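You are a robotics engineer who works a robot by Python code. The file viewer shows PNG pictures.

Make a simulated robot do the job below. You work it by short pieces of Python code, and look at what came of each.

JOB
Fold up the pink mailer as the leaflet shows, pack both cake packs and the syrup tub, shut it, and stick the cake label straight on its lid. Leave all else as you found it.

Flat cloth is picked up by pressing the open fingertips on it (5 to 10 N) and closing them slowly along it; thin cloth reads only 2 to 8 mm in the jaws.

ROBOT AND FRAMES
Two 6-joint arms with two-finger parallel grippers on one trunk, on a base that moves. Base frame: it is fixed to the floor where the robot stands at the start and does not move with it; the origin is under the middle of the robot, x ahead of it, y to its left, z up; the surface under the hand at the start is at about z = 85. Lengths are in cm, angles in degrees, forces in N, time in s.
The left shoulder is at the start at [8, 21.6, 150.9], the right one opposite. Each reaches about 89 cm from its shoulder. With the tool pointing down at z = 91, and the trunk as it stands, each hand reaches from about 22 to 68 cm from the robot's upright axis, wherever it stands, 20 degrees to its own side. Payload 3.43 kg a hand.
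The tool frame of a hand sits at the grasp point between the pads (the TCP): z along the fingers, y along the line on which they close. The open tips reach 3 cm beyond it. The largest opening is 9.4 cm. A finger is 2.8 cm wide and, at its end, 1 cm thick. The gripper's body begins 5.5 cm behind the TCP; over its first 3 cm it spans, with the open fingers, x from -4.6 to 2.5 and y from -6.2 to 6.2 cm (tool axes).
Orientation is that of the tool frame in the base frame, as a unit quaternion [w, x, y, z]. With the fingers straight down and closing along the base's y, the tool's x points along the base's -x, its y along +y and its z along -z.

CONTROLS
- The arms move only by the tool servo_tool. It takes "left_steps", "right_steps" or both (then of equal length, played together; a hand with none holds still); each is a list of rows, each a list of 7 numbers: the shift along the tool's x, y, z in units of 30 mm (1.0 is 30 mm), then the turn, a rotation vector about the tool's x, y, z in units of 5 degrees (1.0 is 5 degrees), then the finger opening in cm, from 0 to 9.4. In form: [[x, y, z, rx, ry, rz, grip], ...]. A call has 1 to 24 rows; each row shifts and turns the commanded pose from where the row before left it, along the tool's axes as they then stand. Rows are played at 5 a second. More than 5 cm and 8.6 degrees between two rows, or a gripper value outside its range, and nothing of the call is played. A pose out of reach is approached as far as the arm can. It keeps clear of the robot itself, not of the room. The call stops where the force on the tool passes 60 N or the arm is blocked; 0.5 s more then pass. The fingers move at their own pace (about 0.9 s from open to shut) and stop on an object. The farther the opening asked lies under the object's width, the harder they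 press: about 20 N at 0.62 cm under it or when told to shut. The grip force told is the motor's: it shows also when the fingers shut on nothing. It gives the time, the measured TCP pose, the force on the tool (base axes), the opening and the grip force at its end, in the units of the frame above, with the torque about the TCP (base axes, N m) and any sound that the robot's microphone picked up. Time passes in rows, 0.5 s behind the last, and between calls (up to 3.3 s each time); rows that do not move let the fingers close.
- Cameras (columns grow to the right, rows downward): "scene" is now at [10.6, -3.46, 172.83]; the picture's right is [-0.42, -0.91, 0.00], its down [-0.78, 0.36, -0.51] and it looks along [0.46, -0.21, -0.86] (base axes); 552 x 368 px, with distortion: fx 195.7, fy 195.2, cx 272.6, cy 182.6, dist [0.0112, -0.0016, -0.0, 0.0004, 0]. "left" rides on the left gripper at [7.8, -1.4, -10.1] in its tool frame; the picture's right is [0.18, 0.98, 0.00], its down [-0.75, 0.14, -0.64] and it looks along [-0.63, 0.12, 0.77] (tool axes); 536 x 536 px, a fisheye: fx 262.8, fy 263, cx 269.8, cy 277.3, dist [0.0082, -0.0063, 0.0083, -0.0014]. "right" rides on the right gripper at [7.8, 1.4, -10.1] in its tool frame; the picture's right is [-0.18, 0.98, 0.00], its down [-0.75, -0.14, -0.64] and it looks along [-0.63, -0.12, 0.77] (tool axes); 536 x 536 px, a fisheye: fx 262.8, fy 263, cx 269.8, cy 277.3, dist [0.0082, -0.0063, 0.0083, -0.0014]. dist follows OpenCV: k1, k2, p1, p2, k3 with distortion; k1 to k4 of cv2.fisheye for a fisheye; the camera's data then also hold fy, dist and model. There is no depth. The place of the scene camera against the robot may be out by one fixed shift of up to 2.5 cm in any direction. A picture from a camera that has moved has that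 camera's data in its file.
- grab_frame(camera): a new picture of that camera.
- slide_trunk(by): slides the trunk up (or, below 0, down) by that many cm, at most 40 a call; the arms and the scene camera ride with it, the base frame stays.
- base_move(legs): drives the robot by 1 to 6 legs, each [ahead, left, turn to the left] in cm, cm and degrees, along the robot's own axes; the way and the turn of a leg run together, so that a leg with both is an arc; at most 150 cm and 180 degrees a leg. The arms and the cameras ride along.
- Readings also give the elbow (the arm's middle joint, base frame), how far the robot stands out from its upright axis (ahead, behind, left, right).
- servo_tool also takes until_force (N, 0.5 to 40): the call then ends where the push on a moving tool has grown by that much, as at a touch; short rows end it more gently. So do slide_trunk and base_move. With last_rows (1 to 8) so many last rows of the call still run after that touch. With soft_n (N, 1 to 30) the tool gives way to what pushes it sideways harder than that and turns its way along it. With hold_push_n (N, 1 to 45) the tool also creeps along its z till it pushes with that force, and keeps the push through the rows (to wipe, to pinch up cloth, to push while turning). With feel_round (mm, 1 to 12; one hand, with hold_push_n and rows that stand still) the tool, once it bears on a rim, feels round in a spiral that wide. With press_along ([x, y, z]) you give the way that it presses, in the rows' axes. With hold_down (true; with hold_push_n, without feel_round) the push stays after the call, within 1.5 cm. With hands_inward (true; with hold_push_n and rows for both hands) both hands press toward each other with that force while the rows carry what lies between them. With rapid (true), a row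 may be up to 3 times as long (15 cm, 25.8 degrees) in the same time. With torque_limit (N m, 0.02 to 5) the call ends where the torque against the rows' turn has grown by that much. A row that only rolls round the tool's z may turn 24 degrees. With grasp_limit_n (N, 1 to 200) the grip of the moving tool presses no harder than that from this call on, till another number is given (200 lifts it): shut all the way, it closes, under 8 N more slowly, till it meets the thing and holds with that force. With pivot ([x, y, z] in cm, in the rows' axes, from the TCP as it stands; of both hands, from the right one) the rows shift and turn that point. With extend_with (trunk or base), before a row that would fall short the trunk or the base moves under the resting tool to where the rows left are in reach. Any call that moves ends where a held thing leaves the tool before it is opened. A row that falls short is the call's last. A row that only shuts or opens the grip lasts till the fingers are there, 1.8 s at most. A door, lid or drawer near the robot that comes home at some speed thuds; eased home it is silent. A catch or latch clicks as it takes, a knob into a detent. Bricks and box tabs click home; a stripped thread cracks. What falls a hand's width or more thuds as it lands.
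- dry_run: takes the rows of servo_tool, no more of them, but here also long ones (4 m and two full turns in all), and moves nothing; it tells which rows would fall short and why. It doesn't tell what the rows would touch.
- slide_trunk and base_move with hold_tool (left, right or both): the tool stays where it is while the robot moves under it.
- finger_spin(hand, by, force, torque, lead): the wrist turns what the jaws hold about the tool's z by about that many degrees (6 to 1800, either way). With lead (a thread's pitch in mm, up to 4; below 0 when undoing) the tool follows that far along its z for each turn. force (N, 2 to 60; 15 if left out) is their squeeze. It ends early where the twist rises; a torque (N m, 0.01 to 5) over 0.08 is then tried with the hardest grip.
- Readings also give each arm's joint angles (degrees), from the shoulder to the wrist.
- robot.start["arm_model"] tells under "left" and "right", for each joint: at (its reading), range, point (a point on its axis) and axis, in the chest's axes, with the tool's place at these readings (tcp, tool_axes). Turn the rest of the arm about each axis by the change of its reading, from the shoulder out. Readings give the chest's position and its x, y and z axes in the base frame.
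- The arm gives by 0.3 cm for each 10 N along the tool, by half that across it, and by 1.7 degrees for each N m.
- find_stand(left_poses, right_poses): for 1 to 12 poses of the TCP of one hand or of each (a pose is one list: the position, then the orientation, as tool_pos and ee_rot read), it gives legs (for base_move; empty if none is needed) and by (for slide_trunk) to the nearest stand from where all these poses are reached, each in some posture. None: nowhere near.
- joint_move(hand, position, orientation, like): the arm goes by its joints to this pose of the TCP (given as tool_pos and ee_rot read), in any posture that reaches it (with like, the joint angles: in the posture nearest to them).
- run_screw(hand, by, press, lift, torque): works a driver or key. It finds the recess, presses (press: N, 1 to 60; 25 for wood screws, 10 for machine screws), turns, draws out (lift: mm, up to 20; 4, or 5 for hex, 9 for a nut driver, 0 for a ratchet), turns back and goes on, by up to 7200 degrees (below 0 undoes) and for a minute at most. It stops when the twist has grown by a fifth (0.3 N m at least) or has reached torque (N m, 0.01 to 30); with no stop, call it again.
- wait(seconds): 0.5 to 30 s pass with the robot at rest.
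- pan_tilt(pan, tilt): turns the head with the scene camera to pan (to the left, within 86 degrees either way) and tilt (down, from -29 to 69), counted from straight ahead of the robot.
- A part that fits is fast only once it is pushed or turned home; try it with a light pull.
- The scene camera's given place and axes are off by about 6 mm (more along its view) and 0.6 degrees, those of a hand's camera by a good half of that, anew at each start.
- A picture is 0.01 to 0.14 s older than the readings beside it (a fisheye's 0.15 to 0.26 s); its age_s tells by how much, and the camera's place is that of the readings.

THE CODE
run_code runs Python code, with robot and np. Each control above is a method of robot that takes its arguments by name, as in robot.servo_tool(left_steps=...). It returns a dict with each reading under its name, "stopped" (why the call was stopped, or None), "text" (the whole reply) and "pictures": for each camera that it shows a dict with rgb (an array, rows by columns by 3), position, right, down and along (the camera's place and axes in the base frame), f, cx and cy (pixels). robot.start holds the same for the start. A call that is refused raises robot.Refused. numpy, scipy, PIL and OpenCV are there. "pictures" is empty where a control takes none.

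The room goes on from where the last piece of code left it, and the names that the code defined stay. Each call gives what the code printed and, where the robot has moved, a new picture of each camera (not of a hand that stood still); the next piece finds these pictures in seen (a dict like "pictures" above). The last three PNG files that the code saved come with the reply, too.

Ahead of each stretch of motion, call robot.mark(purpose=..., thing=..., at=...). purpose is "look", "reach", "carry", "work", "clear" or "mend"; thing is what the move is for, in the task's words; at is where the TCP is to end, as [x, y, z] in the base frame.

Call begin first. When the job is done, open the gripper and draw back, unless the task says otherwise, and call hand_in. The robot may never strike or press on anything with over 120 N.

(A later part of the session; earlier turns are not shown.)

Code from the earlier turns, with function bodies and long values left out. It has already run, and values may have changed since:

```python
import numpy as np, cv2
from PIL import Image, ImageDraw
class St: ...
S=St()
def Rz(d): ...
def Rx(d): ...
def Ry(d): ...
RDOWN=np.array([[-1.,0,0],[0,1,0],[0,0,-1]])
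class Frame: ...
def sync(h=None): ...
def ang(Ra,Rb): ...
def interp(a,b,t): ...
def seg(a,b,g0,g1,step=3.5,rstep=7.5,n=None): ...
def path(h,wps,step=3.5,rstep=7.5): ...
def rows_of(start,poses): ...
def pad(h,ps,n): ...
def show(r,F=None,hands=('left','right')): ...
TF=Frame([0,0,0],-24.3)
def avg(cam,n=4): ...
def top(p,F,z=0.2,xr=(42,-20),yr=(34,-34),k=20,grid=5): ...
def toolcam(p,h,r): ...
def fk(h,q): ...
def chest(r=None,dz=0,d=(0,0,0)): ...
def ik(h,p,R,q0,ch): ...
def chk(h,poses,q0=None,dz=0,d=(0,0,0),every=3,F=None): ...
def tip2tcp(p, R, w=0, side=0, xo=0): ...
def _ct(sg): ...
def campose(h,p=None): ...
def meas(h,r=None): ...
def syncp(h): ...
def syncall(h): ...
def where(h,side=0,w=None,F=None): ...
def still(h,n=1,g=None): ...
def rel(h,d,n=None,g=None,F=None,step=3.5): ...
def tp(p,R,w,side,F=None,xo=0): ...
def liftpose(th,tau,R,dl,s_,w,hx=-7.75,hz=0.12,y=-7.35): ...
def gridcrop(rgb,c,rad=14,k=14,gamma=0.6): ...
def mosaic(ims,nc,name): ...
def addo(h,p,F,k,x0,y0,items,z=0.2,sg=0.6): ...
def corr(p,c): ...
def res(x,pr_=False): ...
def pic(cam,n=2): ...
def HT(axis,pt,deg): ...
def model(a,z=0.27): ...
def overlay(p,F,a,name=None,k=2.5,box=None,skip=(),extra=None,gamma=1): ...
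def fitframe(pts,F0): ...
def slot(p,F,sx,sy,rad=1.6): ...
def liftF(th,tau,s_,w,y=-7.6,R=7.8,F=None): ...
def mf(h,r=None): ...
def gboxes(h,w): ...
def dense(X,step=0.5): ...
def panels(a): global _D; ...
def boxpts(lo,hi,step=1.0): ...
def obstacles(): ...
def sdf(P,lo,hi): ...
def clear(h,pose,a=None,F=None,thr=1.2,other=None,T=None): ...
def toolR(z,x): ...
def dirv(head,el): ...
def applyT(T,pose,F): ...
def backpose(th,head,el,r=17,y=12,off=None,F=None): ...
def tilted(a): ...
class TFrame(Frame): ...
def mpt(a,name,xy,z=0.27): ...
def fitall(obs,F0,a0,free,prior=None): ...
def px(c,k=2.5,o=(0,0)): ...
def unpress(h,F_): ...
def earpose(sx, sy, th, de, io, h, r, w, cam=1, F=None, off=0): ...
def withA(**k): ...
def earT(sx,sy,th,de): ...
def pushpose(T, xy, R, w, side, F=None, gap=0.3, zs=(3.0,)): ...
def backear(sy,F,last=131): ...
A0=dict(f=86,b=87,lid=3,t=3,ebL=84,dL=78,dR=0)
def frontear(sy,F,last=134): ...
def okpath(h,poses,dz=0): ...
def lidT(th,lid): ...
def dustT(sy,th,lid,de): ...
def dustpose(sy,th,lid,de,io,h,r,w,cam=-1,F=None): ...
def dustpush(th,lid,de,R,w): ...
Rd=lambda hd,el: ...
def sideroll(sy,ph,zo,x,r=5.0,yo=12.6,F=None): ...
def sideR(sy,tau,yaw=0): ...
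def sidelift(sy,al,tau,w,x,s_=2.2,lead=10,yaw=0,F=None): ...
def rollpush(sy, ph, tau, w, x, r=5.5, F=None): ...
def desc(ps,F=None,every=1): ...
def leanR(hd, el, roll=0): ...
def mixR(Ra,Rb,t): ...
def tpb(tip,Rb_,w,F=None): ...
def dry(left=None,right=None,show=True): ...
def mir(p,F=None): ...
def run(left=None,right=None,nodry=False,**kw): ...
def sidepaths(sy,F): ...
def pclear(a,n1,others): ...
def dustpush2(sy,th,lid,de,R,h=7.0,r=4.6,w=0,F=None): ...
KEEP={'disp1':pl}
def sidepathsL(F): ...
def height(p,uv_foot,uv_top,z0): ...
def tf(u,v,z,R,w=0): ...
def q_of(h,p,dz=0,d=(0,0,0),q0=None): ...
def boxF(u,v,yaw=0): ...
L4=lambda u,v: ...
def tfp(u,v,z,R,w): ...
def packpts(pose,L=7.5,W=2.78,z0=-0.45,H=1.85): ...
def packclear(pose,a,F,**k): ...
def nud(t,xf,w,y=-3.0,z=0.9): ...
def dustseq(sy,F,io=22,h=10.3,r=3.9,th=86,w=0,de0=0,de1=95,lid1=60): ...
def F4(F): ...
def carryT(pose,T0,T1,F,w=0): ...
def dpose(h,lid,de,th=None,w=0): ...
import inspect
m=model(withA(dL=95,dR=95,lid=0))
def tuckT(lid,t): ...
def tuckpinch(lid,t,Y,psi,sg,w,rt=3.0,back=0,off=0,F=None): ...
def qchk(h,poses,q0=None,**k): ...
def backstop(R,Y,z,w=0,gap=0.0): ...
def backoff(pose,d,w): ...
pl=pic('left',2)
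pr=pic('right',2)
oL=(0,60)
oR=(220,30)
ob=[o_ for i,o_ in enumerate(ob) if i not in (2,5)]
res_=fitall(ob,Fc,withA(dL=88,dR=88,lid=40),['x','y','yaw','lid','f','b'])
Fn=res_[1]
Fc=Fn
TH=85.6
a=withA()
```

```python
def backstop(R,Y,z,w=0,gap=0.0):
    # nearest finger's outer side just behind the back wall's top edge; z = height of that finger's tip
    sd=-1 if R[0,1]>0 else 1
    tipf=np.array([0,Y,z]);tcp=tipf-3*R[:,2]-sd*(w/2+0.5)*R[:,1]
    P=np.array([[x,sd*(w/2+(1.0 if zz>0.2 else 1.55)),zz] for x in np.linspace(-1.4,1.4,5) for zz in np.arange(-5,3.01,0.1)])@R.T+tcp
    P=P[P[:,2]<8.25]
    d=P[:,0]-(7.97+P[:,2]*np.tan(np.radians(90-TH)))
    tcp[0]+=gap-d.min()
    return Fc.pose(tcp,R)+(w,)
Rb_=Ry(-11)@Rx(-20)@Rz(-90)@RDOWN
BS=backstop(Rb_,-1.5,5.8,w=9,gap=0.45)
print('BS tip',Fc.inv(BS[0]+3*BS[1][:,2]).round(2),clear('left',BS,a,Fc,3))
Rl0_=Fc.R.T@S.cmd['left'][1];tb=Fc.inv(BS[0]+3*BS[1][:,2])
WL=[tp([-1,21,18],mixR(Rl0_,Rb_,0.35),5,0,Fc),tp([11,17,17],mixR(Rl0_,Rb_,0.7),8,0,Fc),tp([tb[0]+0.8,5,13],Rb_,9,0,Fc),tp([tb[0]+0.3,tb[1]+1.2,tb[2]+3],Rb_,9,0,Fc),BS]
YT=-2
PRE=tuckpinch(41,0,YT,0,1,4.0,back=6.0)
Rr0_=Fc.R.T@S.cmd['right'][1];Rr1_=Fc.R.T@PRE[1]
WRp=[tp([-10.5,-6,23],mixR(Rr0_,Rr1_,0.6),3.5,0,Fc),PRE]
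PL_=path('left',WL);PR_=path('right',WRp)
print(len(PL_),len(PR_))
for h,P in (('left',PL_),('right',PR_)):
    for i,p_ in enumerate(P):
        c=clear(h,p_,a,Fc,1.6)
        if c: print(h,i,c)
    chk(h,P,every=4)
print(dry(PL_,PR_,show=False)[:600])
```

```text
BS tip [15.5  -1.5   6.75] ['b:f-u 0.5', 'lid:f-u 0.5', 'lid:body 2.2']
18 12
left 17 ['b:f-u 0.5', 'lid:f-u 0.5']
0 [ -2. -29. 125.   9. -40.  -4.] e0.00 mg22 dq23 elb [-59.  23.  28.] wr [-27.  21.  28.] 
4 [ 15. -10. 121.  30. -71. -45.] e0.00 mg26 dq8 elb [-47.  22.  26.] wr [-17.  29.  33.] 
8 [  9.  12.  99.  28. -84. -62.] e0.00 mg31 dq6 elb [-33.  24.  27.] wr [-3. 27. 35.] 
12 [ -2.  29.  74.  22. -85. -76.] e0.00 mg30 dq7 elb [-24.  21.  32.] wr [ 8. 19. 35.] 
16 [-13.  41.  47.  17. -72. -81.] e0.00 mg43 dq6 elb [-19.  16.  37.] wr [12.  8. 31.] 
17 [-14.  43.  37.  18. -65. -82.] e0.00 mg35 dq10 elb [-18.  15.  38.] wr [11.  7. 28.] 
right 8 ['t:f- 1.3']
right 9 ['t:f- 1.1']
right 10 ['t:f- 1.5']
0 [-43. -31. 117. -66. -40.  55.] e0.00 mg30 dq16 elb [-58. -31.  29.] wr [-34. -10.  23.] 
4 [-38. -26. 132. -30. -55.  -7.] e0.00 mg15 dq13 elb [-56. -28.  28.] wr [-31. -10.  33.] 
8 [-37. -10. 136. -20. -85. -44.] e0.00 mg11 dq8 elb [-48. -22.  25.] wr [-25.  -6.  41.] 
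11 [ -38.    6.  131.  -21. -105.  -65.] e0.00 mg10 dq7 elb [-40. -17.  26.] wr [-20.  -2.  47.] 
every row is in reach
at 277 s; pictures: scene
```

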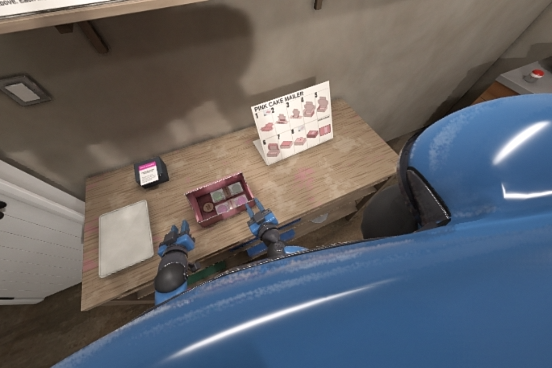

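```python
BS=backstop(Rb_,-2.2,5.8,w=9,gap=0.45);tb=Fc.inv(BS[0]+3*BS[1][:,2])
WL=[tp([-1,21,18],mixR(Rl0_,Rb_,0.35),5,0,Fc),tp([11,17,17],mixR(Rl0_,Rb_,0.7),8,0,Fc),tp([tb[0]+0.6,4.5,13],Rb_,9,0,Fc),tp([tb[0]+0.1,tb[1]+1.2,tb[2]+3],Rb_,9,0,Fc),BS]
WRp=[tp([-11.3,-6,24.3],mixR(Rr0_,Rr1_,0.62),3.5,0,Fc),PRE]
PL_=path('left',WL);PR_=path('right',WRp)
for h,P in (('left',PL_),('right',PR_)):
    for i,p_ in enumerate(P):
        c=clear(h,p_,a,Fc,1.4)
        if c: print(h,i,c)
robot.mark(purpose='reach',thing='pink mailer tuck flap (left hand steadies the box)',at=[float(x) for x in PRE[0]])
r=run(left=PL_,right=PR_,quiet=True)
print(r['text'][:620])
pl=pic('left',2);pr=pic('right',2);p=pic('scene',2)
overlay(pl,Fc,a,'a.png',k=2,gamma=0.8)
overlay(pr,Fc,a,'b.png',k=2,gamma=0.8)
overlay(p,Fc,a,'c.png',k=7,box=(135,125,290,250))
```

```text
left 17 ['b:f-u 0.5', 'lid:f-u 0.5']
time: 281.1
left_tool_pos: [50.14, -59.2, 94.58]
left_ee_rot: [0.171, 0.825, 0.53, -0.092]
left_ft_force: [0.2, 0.5, -0.2]
left_moment: [-0.03, -0.01, 0.02]
left_width: 8.97
left_gripper_force: 0.0
left_joint angles: [-14.4, 43.7, 0.0, 35.4, 18.1, -64.6, -81.5]
left_elbow: [25.84, -31.72, 123.38]
right_tool_pos: [28.59, -50.99, 115.32]
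right_ee_rot: [0.173, -0.529, 0.791, -0.256]
right_ft_force: [0.5, 0.3, 0.0]
right_moment: [0.02, 0.01, 0.0]
right_width: 4.05
right_gripper_force: 0.1
right_joint angles: [-38.1, 6.2, 0.0, 131.1, -20.8, -105.6, -65.3]
right_elbow: [-6.5, -52.41, 111.2]
left joints allow a turn abo
at 281 s; pictures: scene, right, left, a.png, b.png, c.png
```

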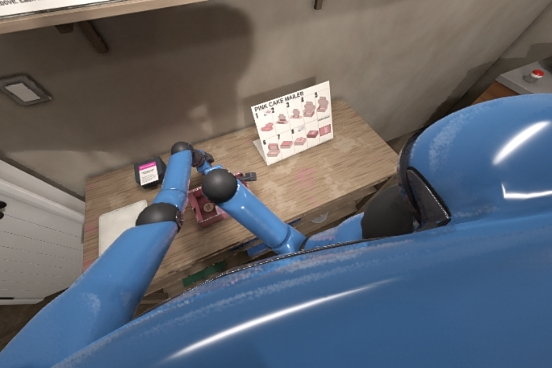

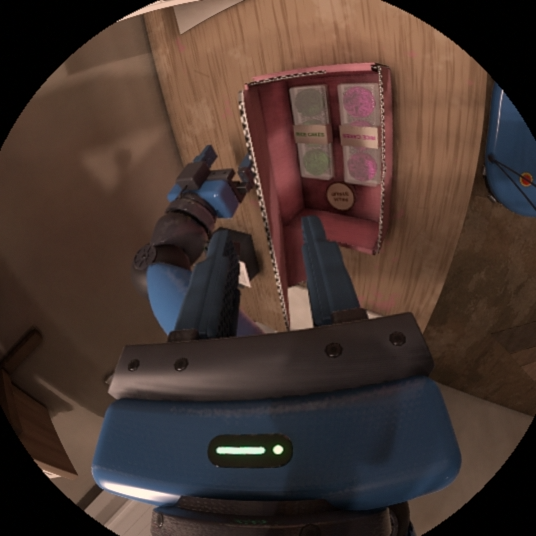

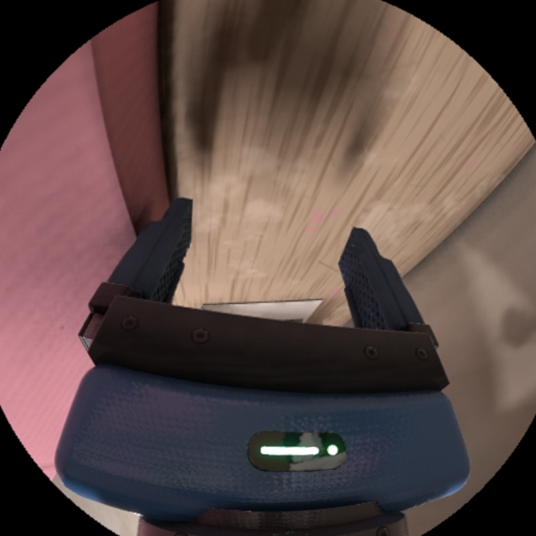

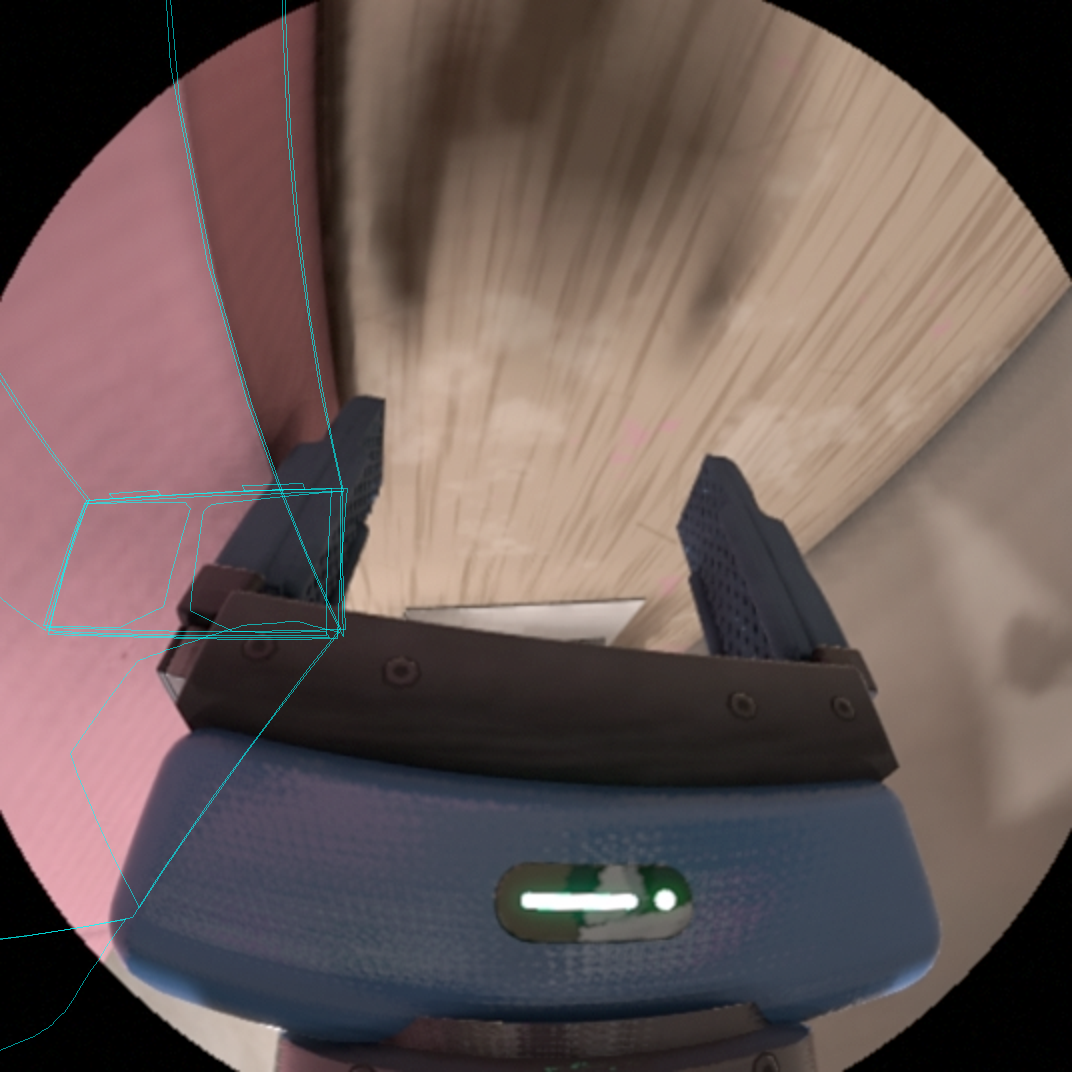

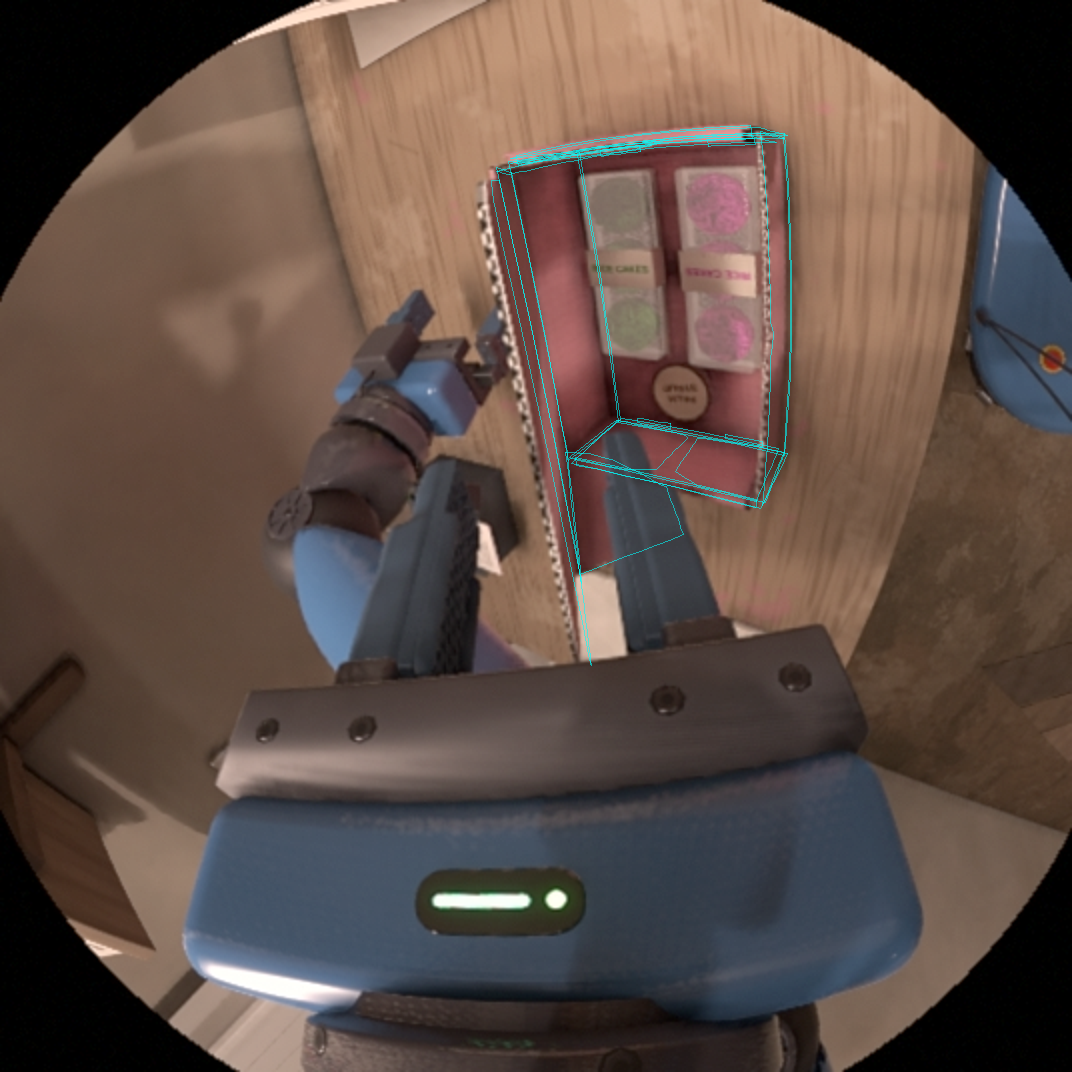

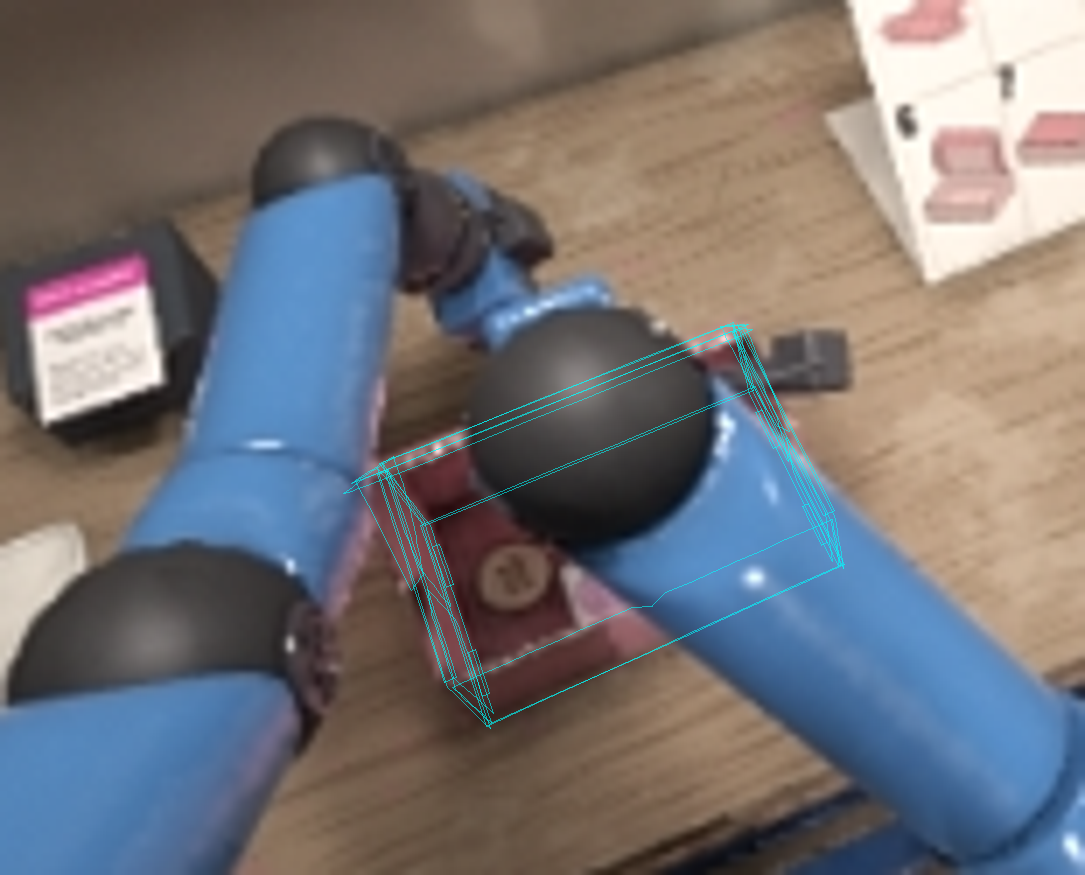

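```python
KEEP['preT']=pr
LD=40.5
W_=[tuckpinch(LD,0,YT,0,1,2.6),tuckpinch(LD,0,YT,0,1,0)+(3,)]+[tuckpinch(LD,t,YT,0,1,0)+(1,) for t in np.linspace(0,78,12)[1:]]
P=path('right',W_);print(len(P))
robot.mark(purpose='work',thing='pink mailer tuck flap (fold in)',at=[float(x) for x in P[-1][0]])
r=run(right=P,quiet=True,grasp_limit_n=200)
print(r['text'][:620])
pl=pic('left',2);pr=pic('right',2);p=pic('scene',2)
a=withA(lid=LD,t=78)
overlay(pl,Fc,a,'a.png',k=2,gamma=0.8)
overlay(pr,Fc,a,'b.png',k=2,gamma=0.8)
overlay(p,Fc,a,'c.png',k=7,box=(135,125,290,250))
```

```text
16
time: 285.8
left_tool_pos: [50.18, -59.22, 94.54]
left_ee_rot: [0.171, 0.825, 0.53, -0.094]
left_ft_force: [-0.2, -0.3, 0.4]
left_moment: [0.0, 0.02, 0.0]
left_width: 8.96
left_gripper_force: 0.1
left_joint angles: [-14.4, 43.9, 0.0, 35.0, 18.1, -64.4, -81.6]
left_elbow: [25.8, -32.07, 123.21]
right_tool_pos: [30.31, -51.5, 103.35]
right_ee_rot: [-0.463, 0.304, -0.459, 0.695]
right_ft_force: [1.0, 0.6, -0.4]
right_moment: [0.0, 0.34, -0.04]
right_width: 0.73
right_gripper_force: 20.0
right_joint angles: [-44.6, -6.0, 0.0, 74.9, -134.2, -60.8, 43.4]
right_elbow: [-13.66, -53.85, 110.42]
right joints allow a turn a
at 286 s; pictures: scene, right, a.png, b.png, c.png
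```

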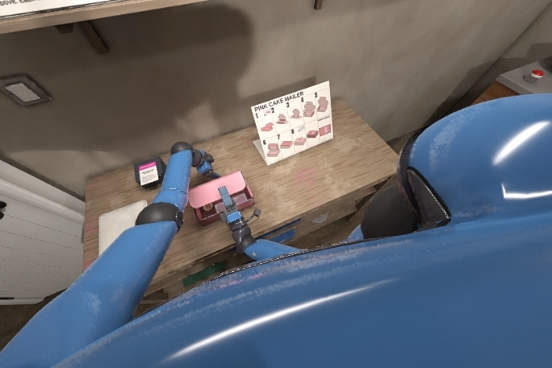

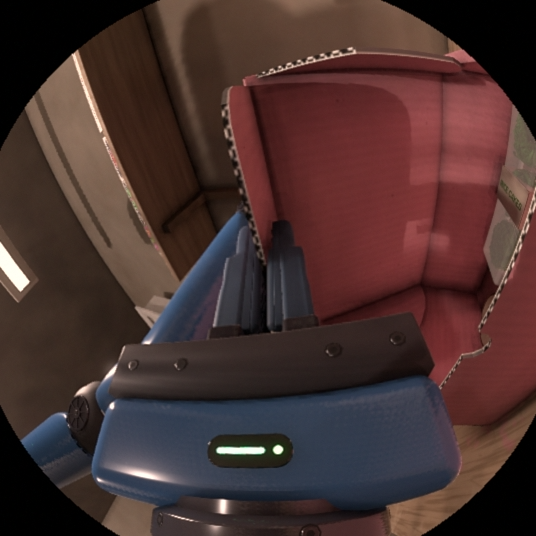

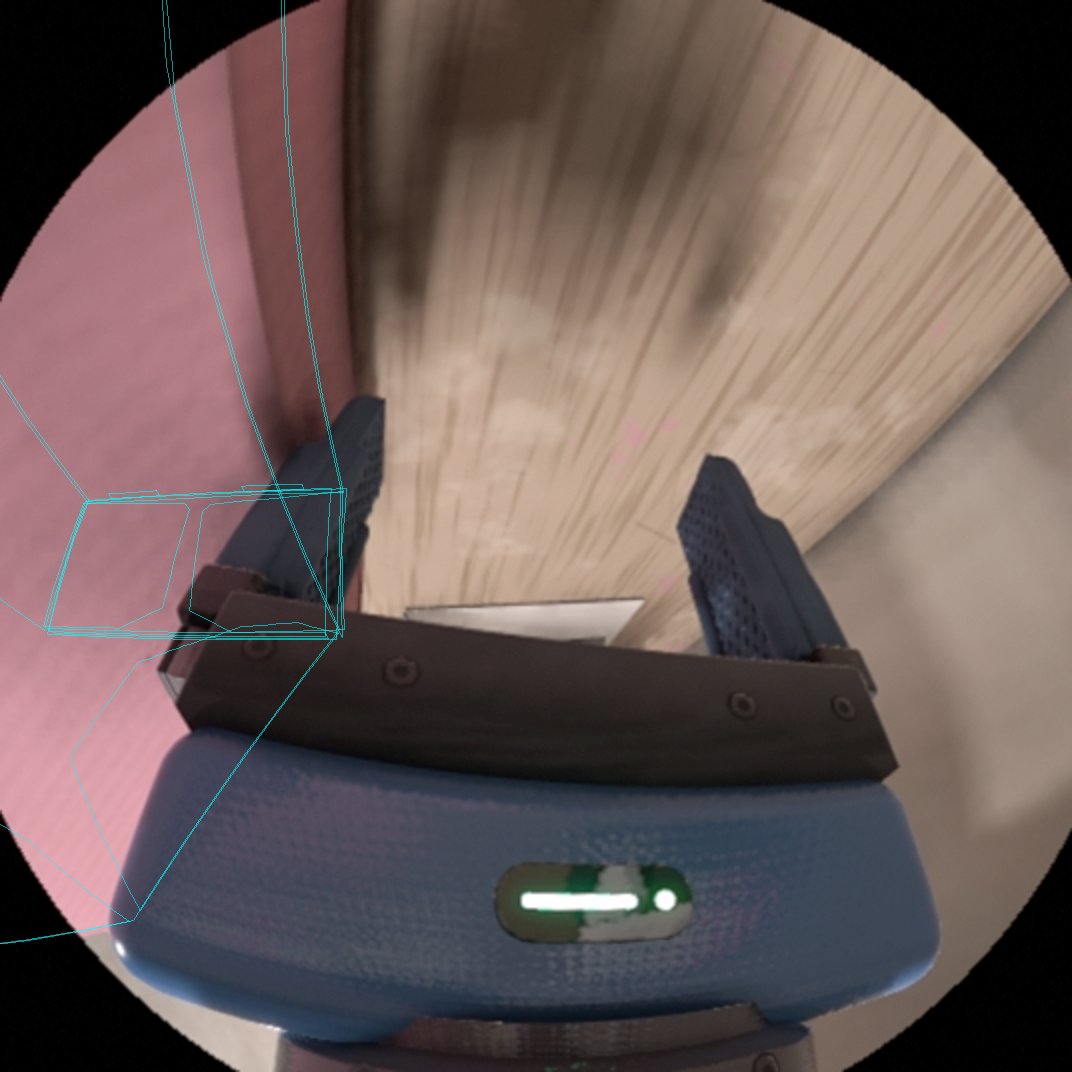

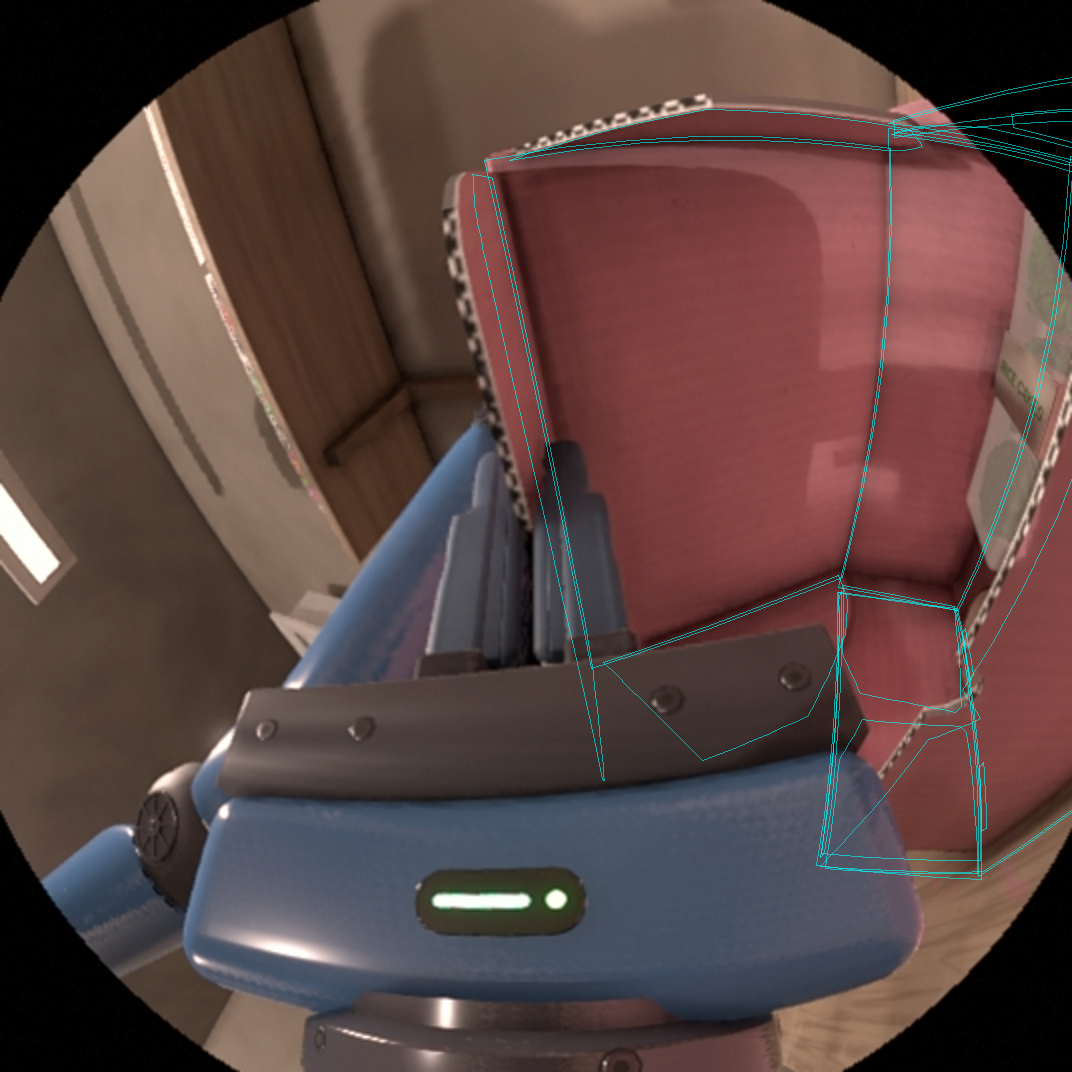

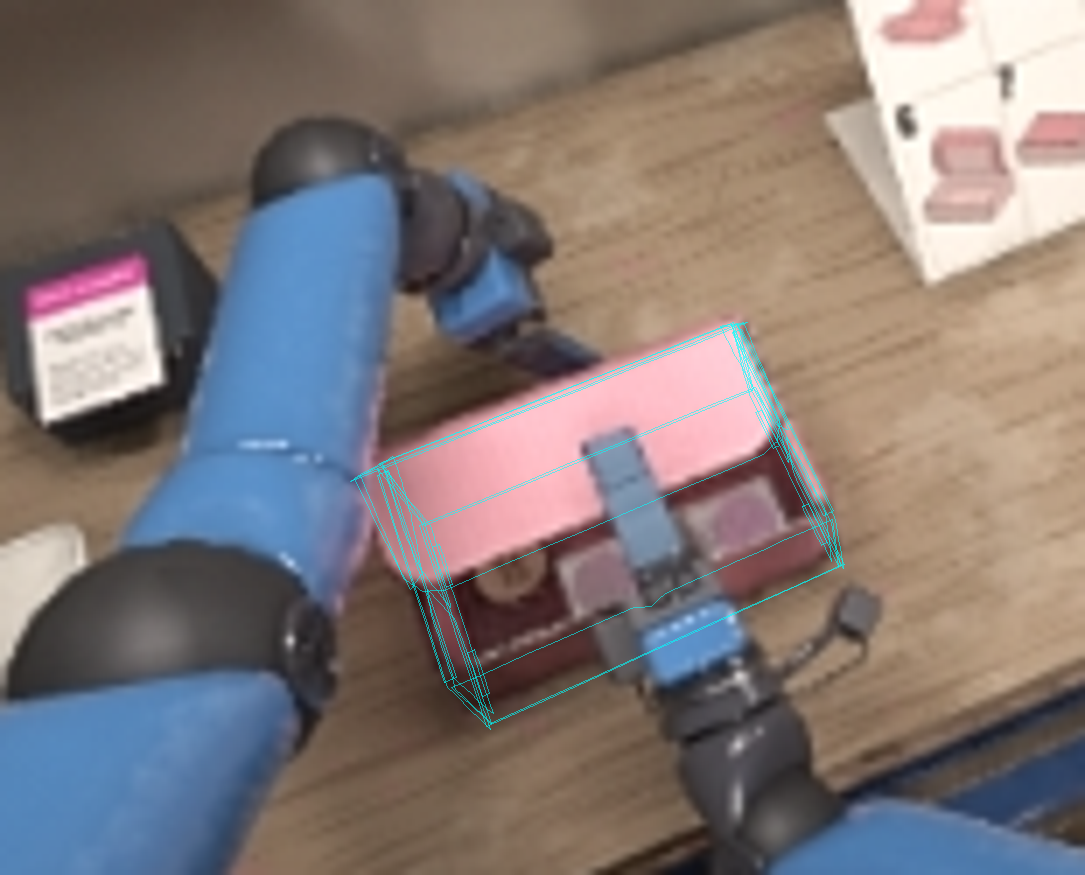

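```python
KEEP['twR']=pr;KEEP['twL']=pl
Ftry=Frame(Fc.P([0.9,0,0]),Fc.R) if False else None
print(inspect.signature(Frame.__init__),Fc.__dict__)
overlay(pr,Fc,a,'a.png',k=3.4,box=(210,30,536,450),gamma=0.7,skip=list(m.keys()))
Image.fromarray(pl['rgb']).crop((0,0,268,330)).resize((938,1155),Image.BICUBIC).save('b.png')
Image.fromarray(p['rgb']).crop((170,160,270,240)).resize((1100,880),Image.BICUBIC).save('c.png')
```

```text
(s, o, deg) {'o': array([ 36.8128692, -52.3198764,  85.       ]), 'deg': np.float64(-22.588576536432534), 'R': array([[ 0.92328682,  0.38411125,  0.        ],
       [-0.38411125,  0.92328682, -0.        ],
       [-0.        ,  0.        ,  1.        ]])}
at 286 s; pictures: a.png, b.png, c.png
```

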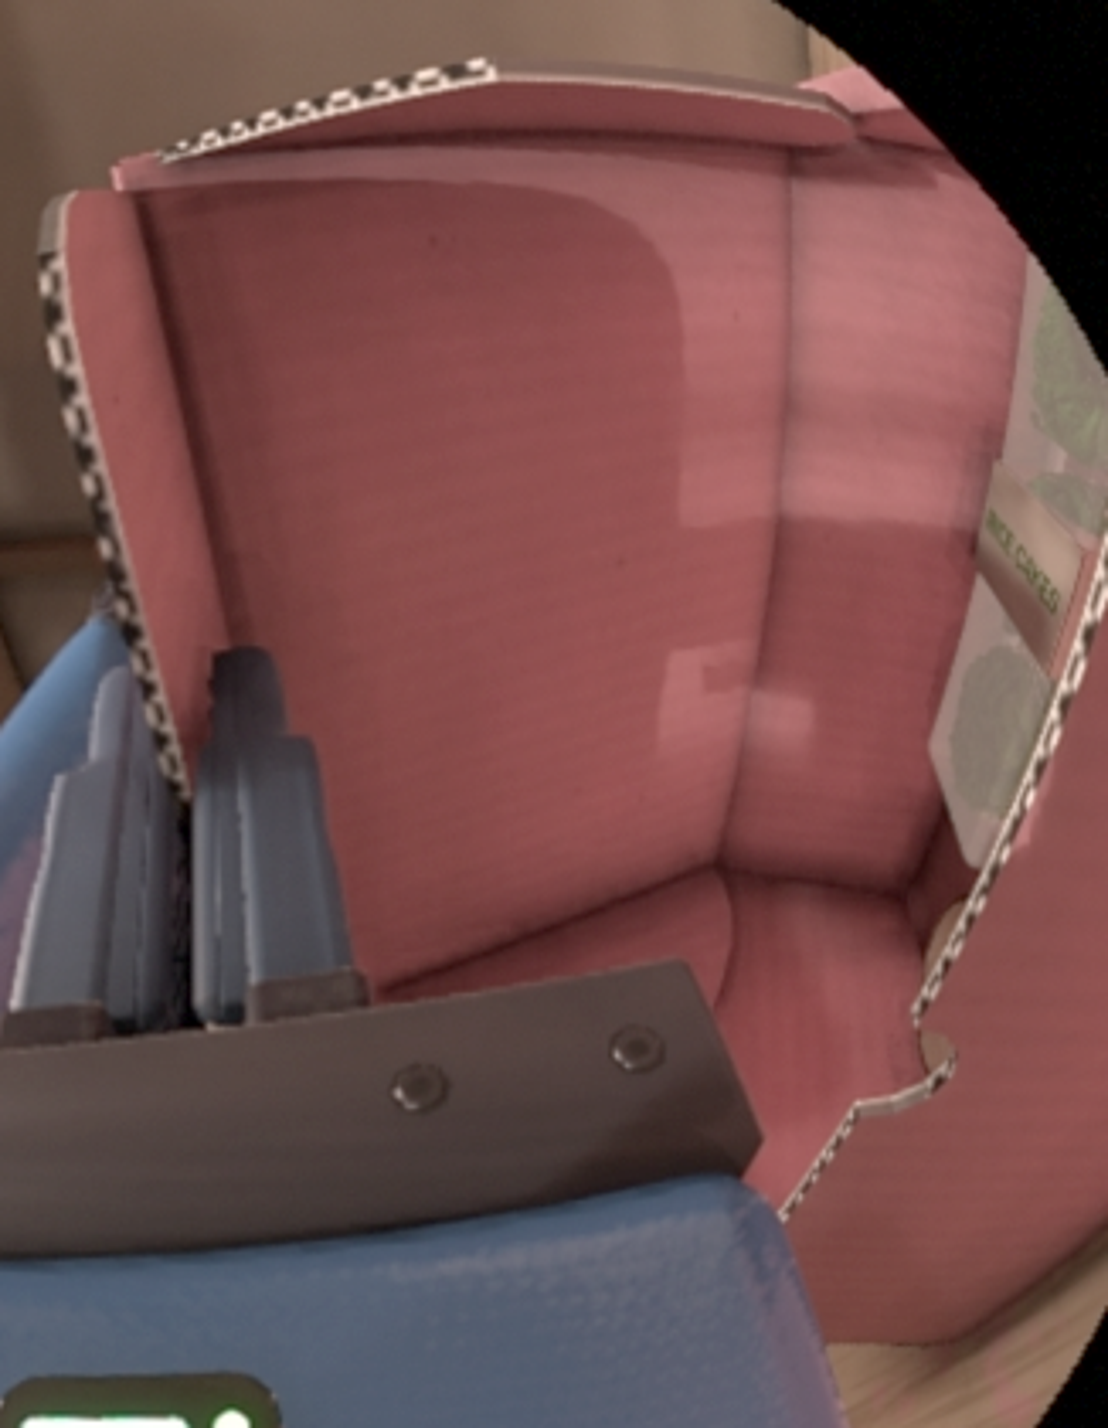

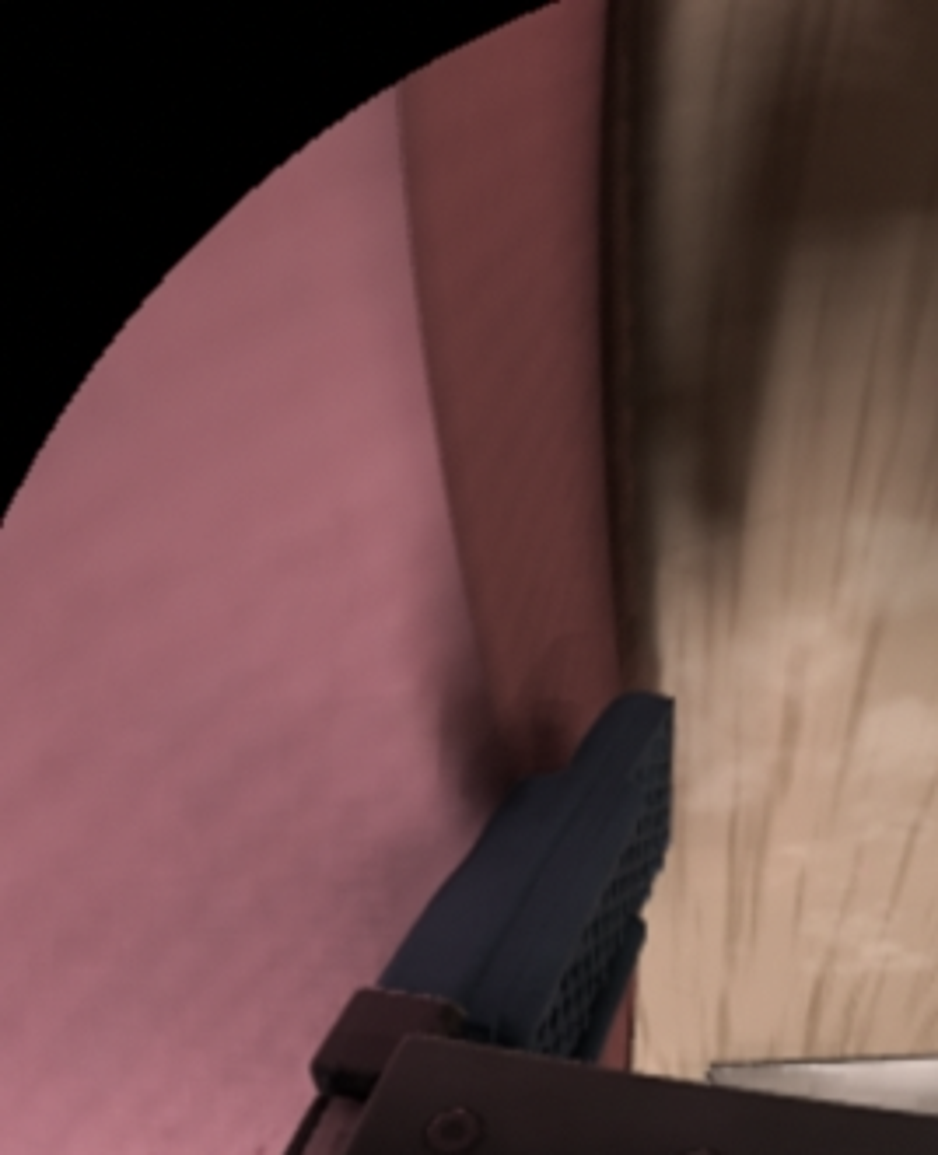

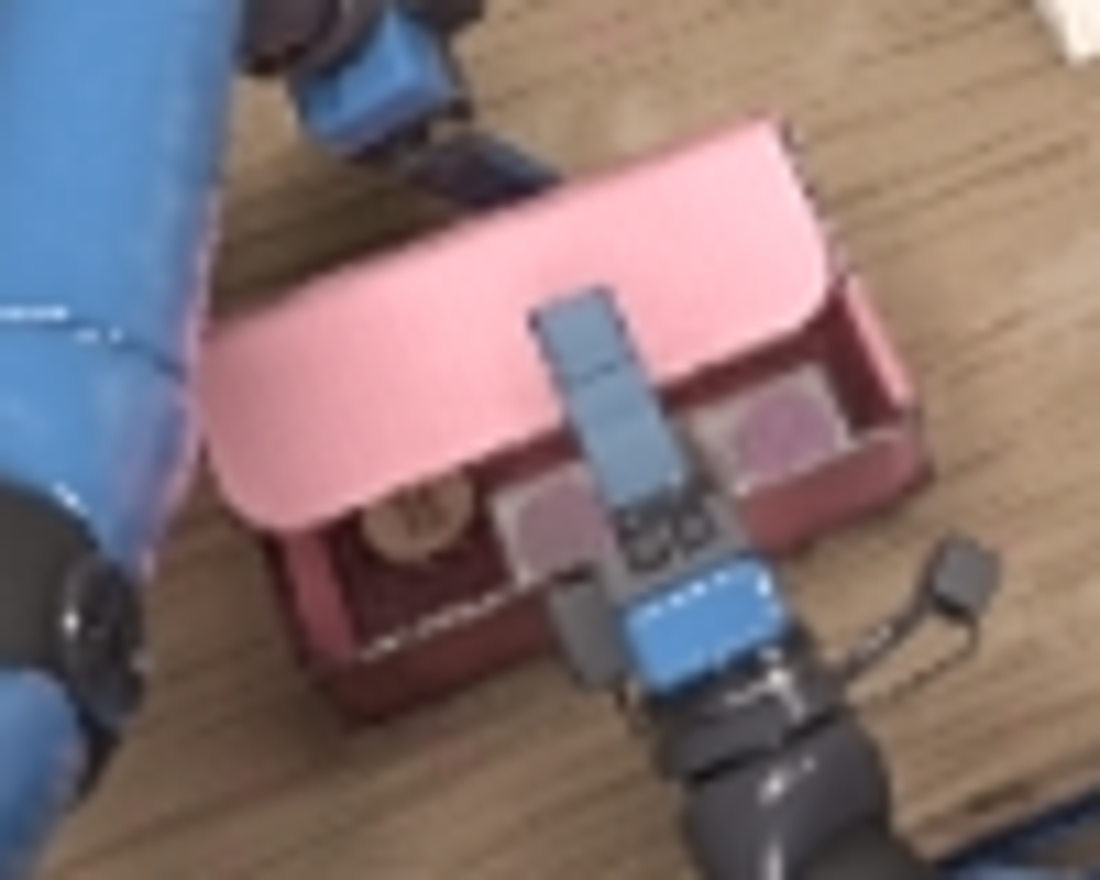

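```python
o=(210,30)
ob=[(pr,px((117,168),3.4,o),'lid',(31.2,-11.15),0.13),(pr,px((718,865),3.4,o),'lid',(15.75,11.1),0.27),(pr,px((905,890),3.4,o),'base',(7.7,11.5),0.27),
(pr,px((955,1055),3.4,o),'f',(-14.6,0),0.13),(pr,px((918,1020),3.4,o),'f',(-15.6,-1.05),0.13),(pr,px((855,1105),3.4,o),'f',(-15.6,1.05),0.13),
(pr,px((50,255),3.4,o),'t',(38.5,-9),0.13),(pr,px((960,1340),3.4,o),'f',(-7.9,11.95),0.0),
(p,px((365,722),11,(170,160)),'f',(-7.9,12.2),0.0),(p,px((930,480),11,(170,160)),'f',(-7.9,-12.2),0.0),(p,px((775,118),11,(170,160)),'lid',(31.2,-11.15),0.0)]
res_=fitall(ob,Fc,a,['x','y','yaw','lid','t','b'])
a1,F1=res_[0],res_[1]
overlay(pr,F1,a1,'a.png',k=2,gamma=0.8)
overlay(pl,F1,a1,'b.png',k=2,gamma=0.8)
overlay(p,F1,a1,'c.png',k=11,box=(170,160,270,240))
```

```text
{'x': 0.82, 'y': -0.53, 'yaw': -0.43, 'lid': 27.42, 't': 84.64, 'b': 87.91} res [-3.1, -3.4, 0.1, -3.2, 4.1, 1.6, 2.1, 1.4, 3.9, -3.8, 5.7, -2.0, 2.6, 10.7, 1.1, 3.2, 1.9, 1.2, 1.5, 0.7, -1.0, -8.4]
at 286 s; pictures: a.png, b.png, c.png
```

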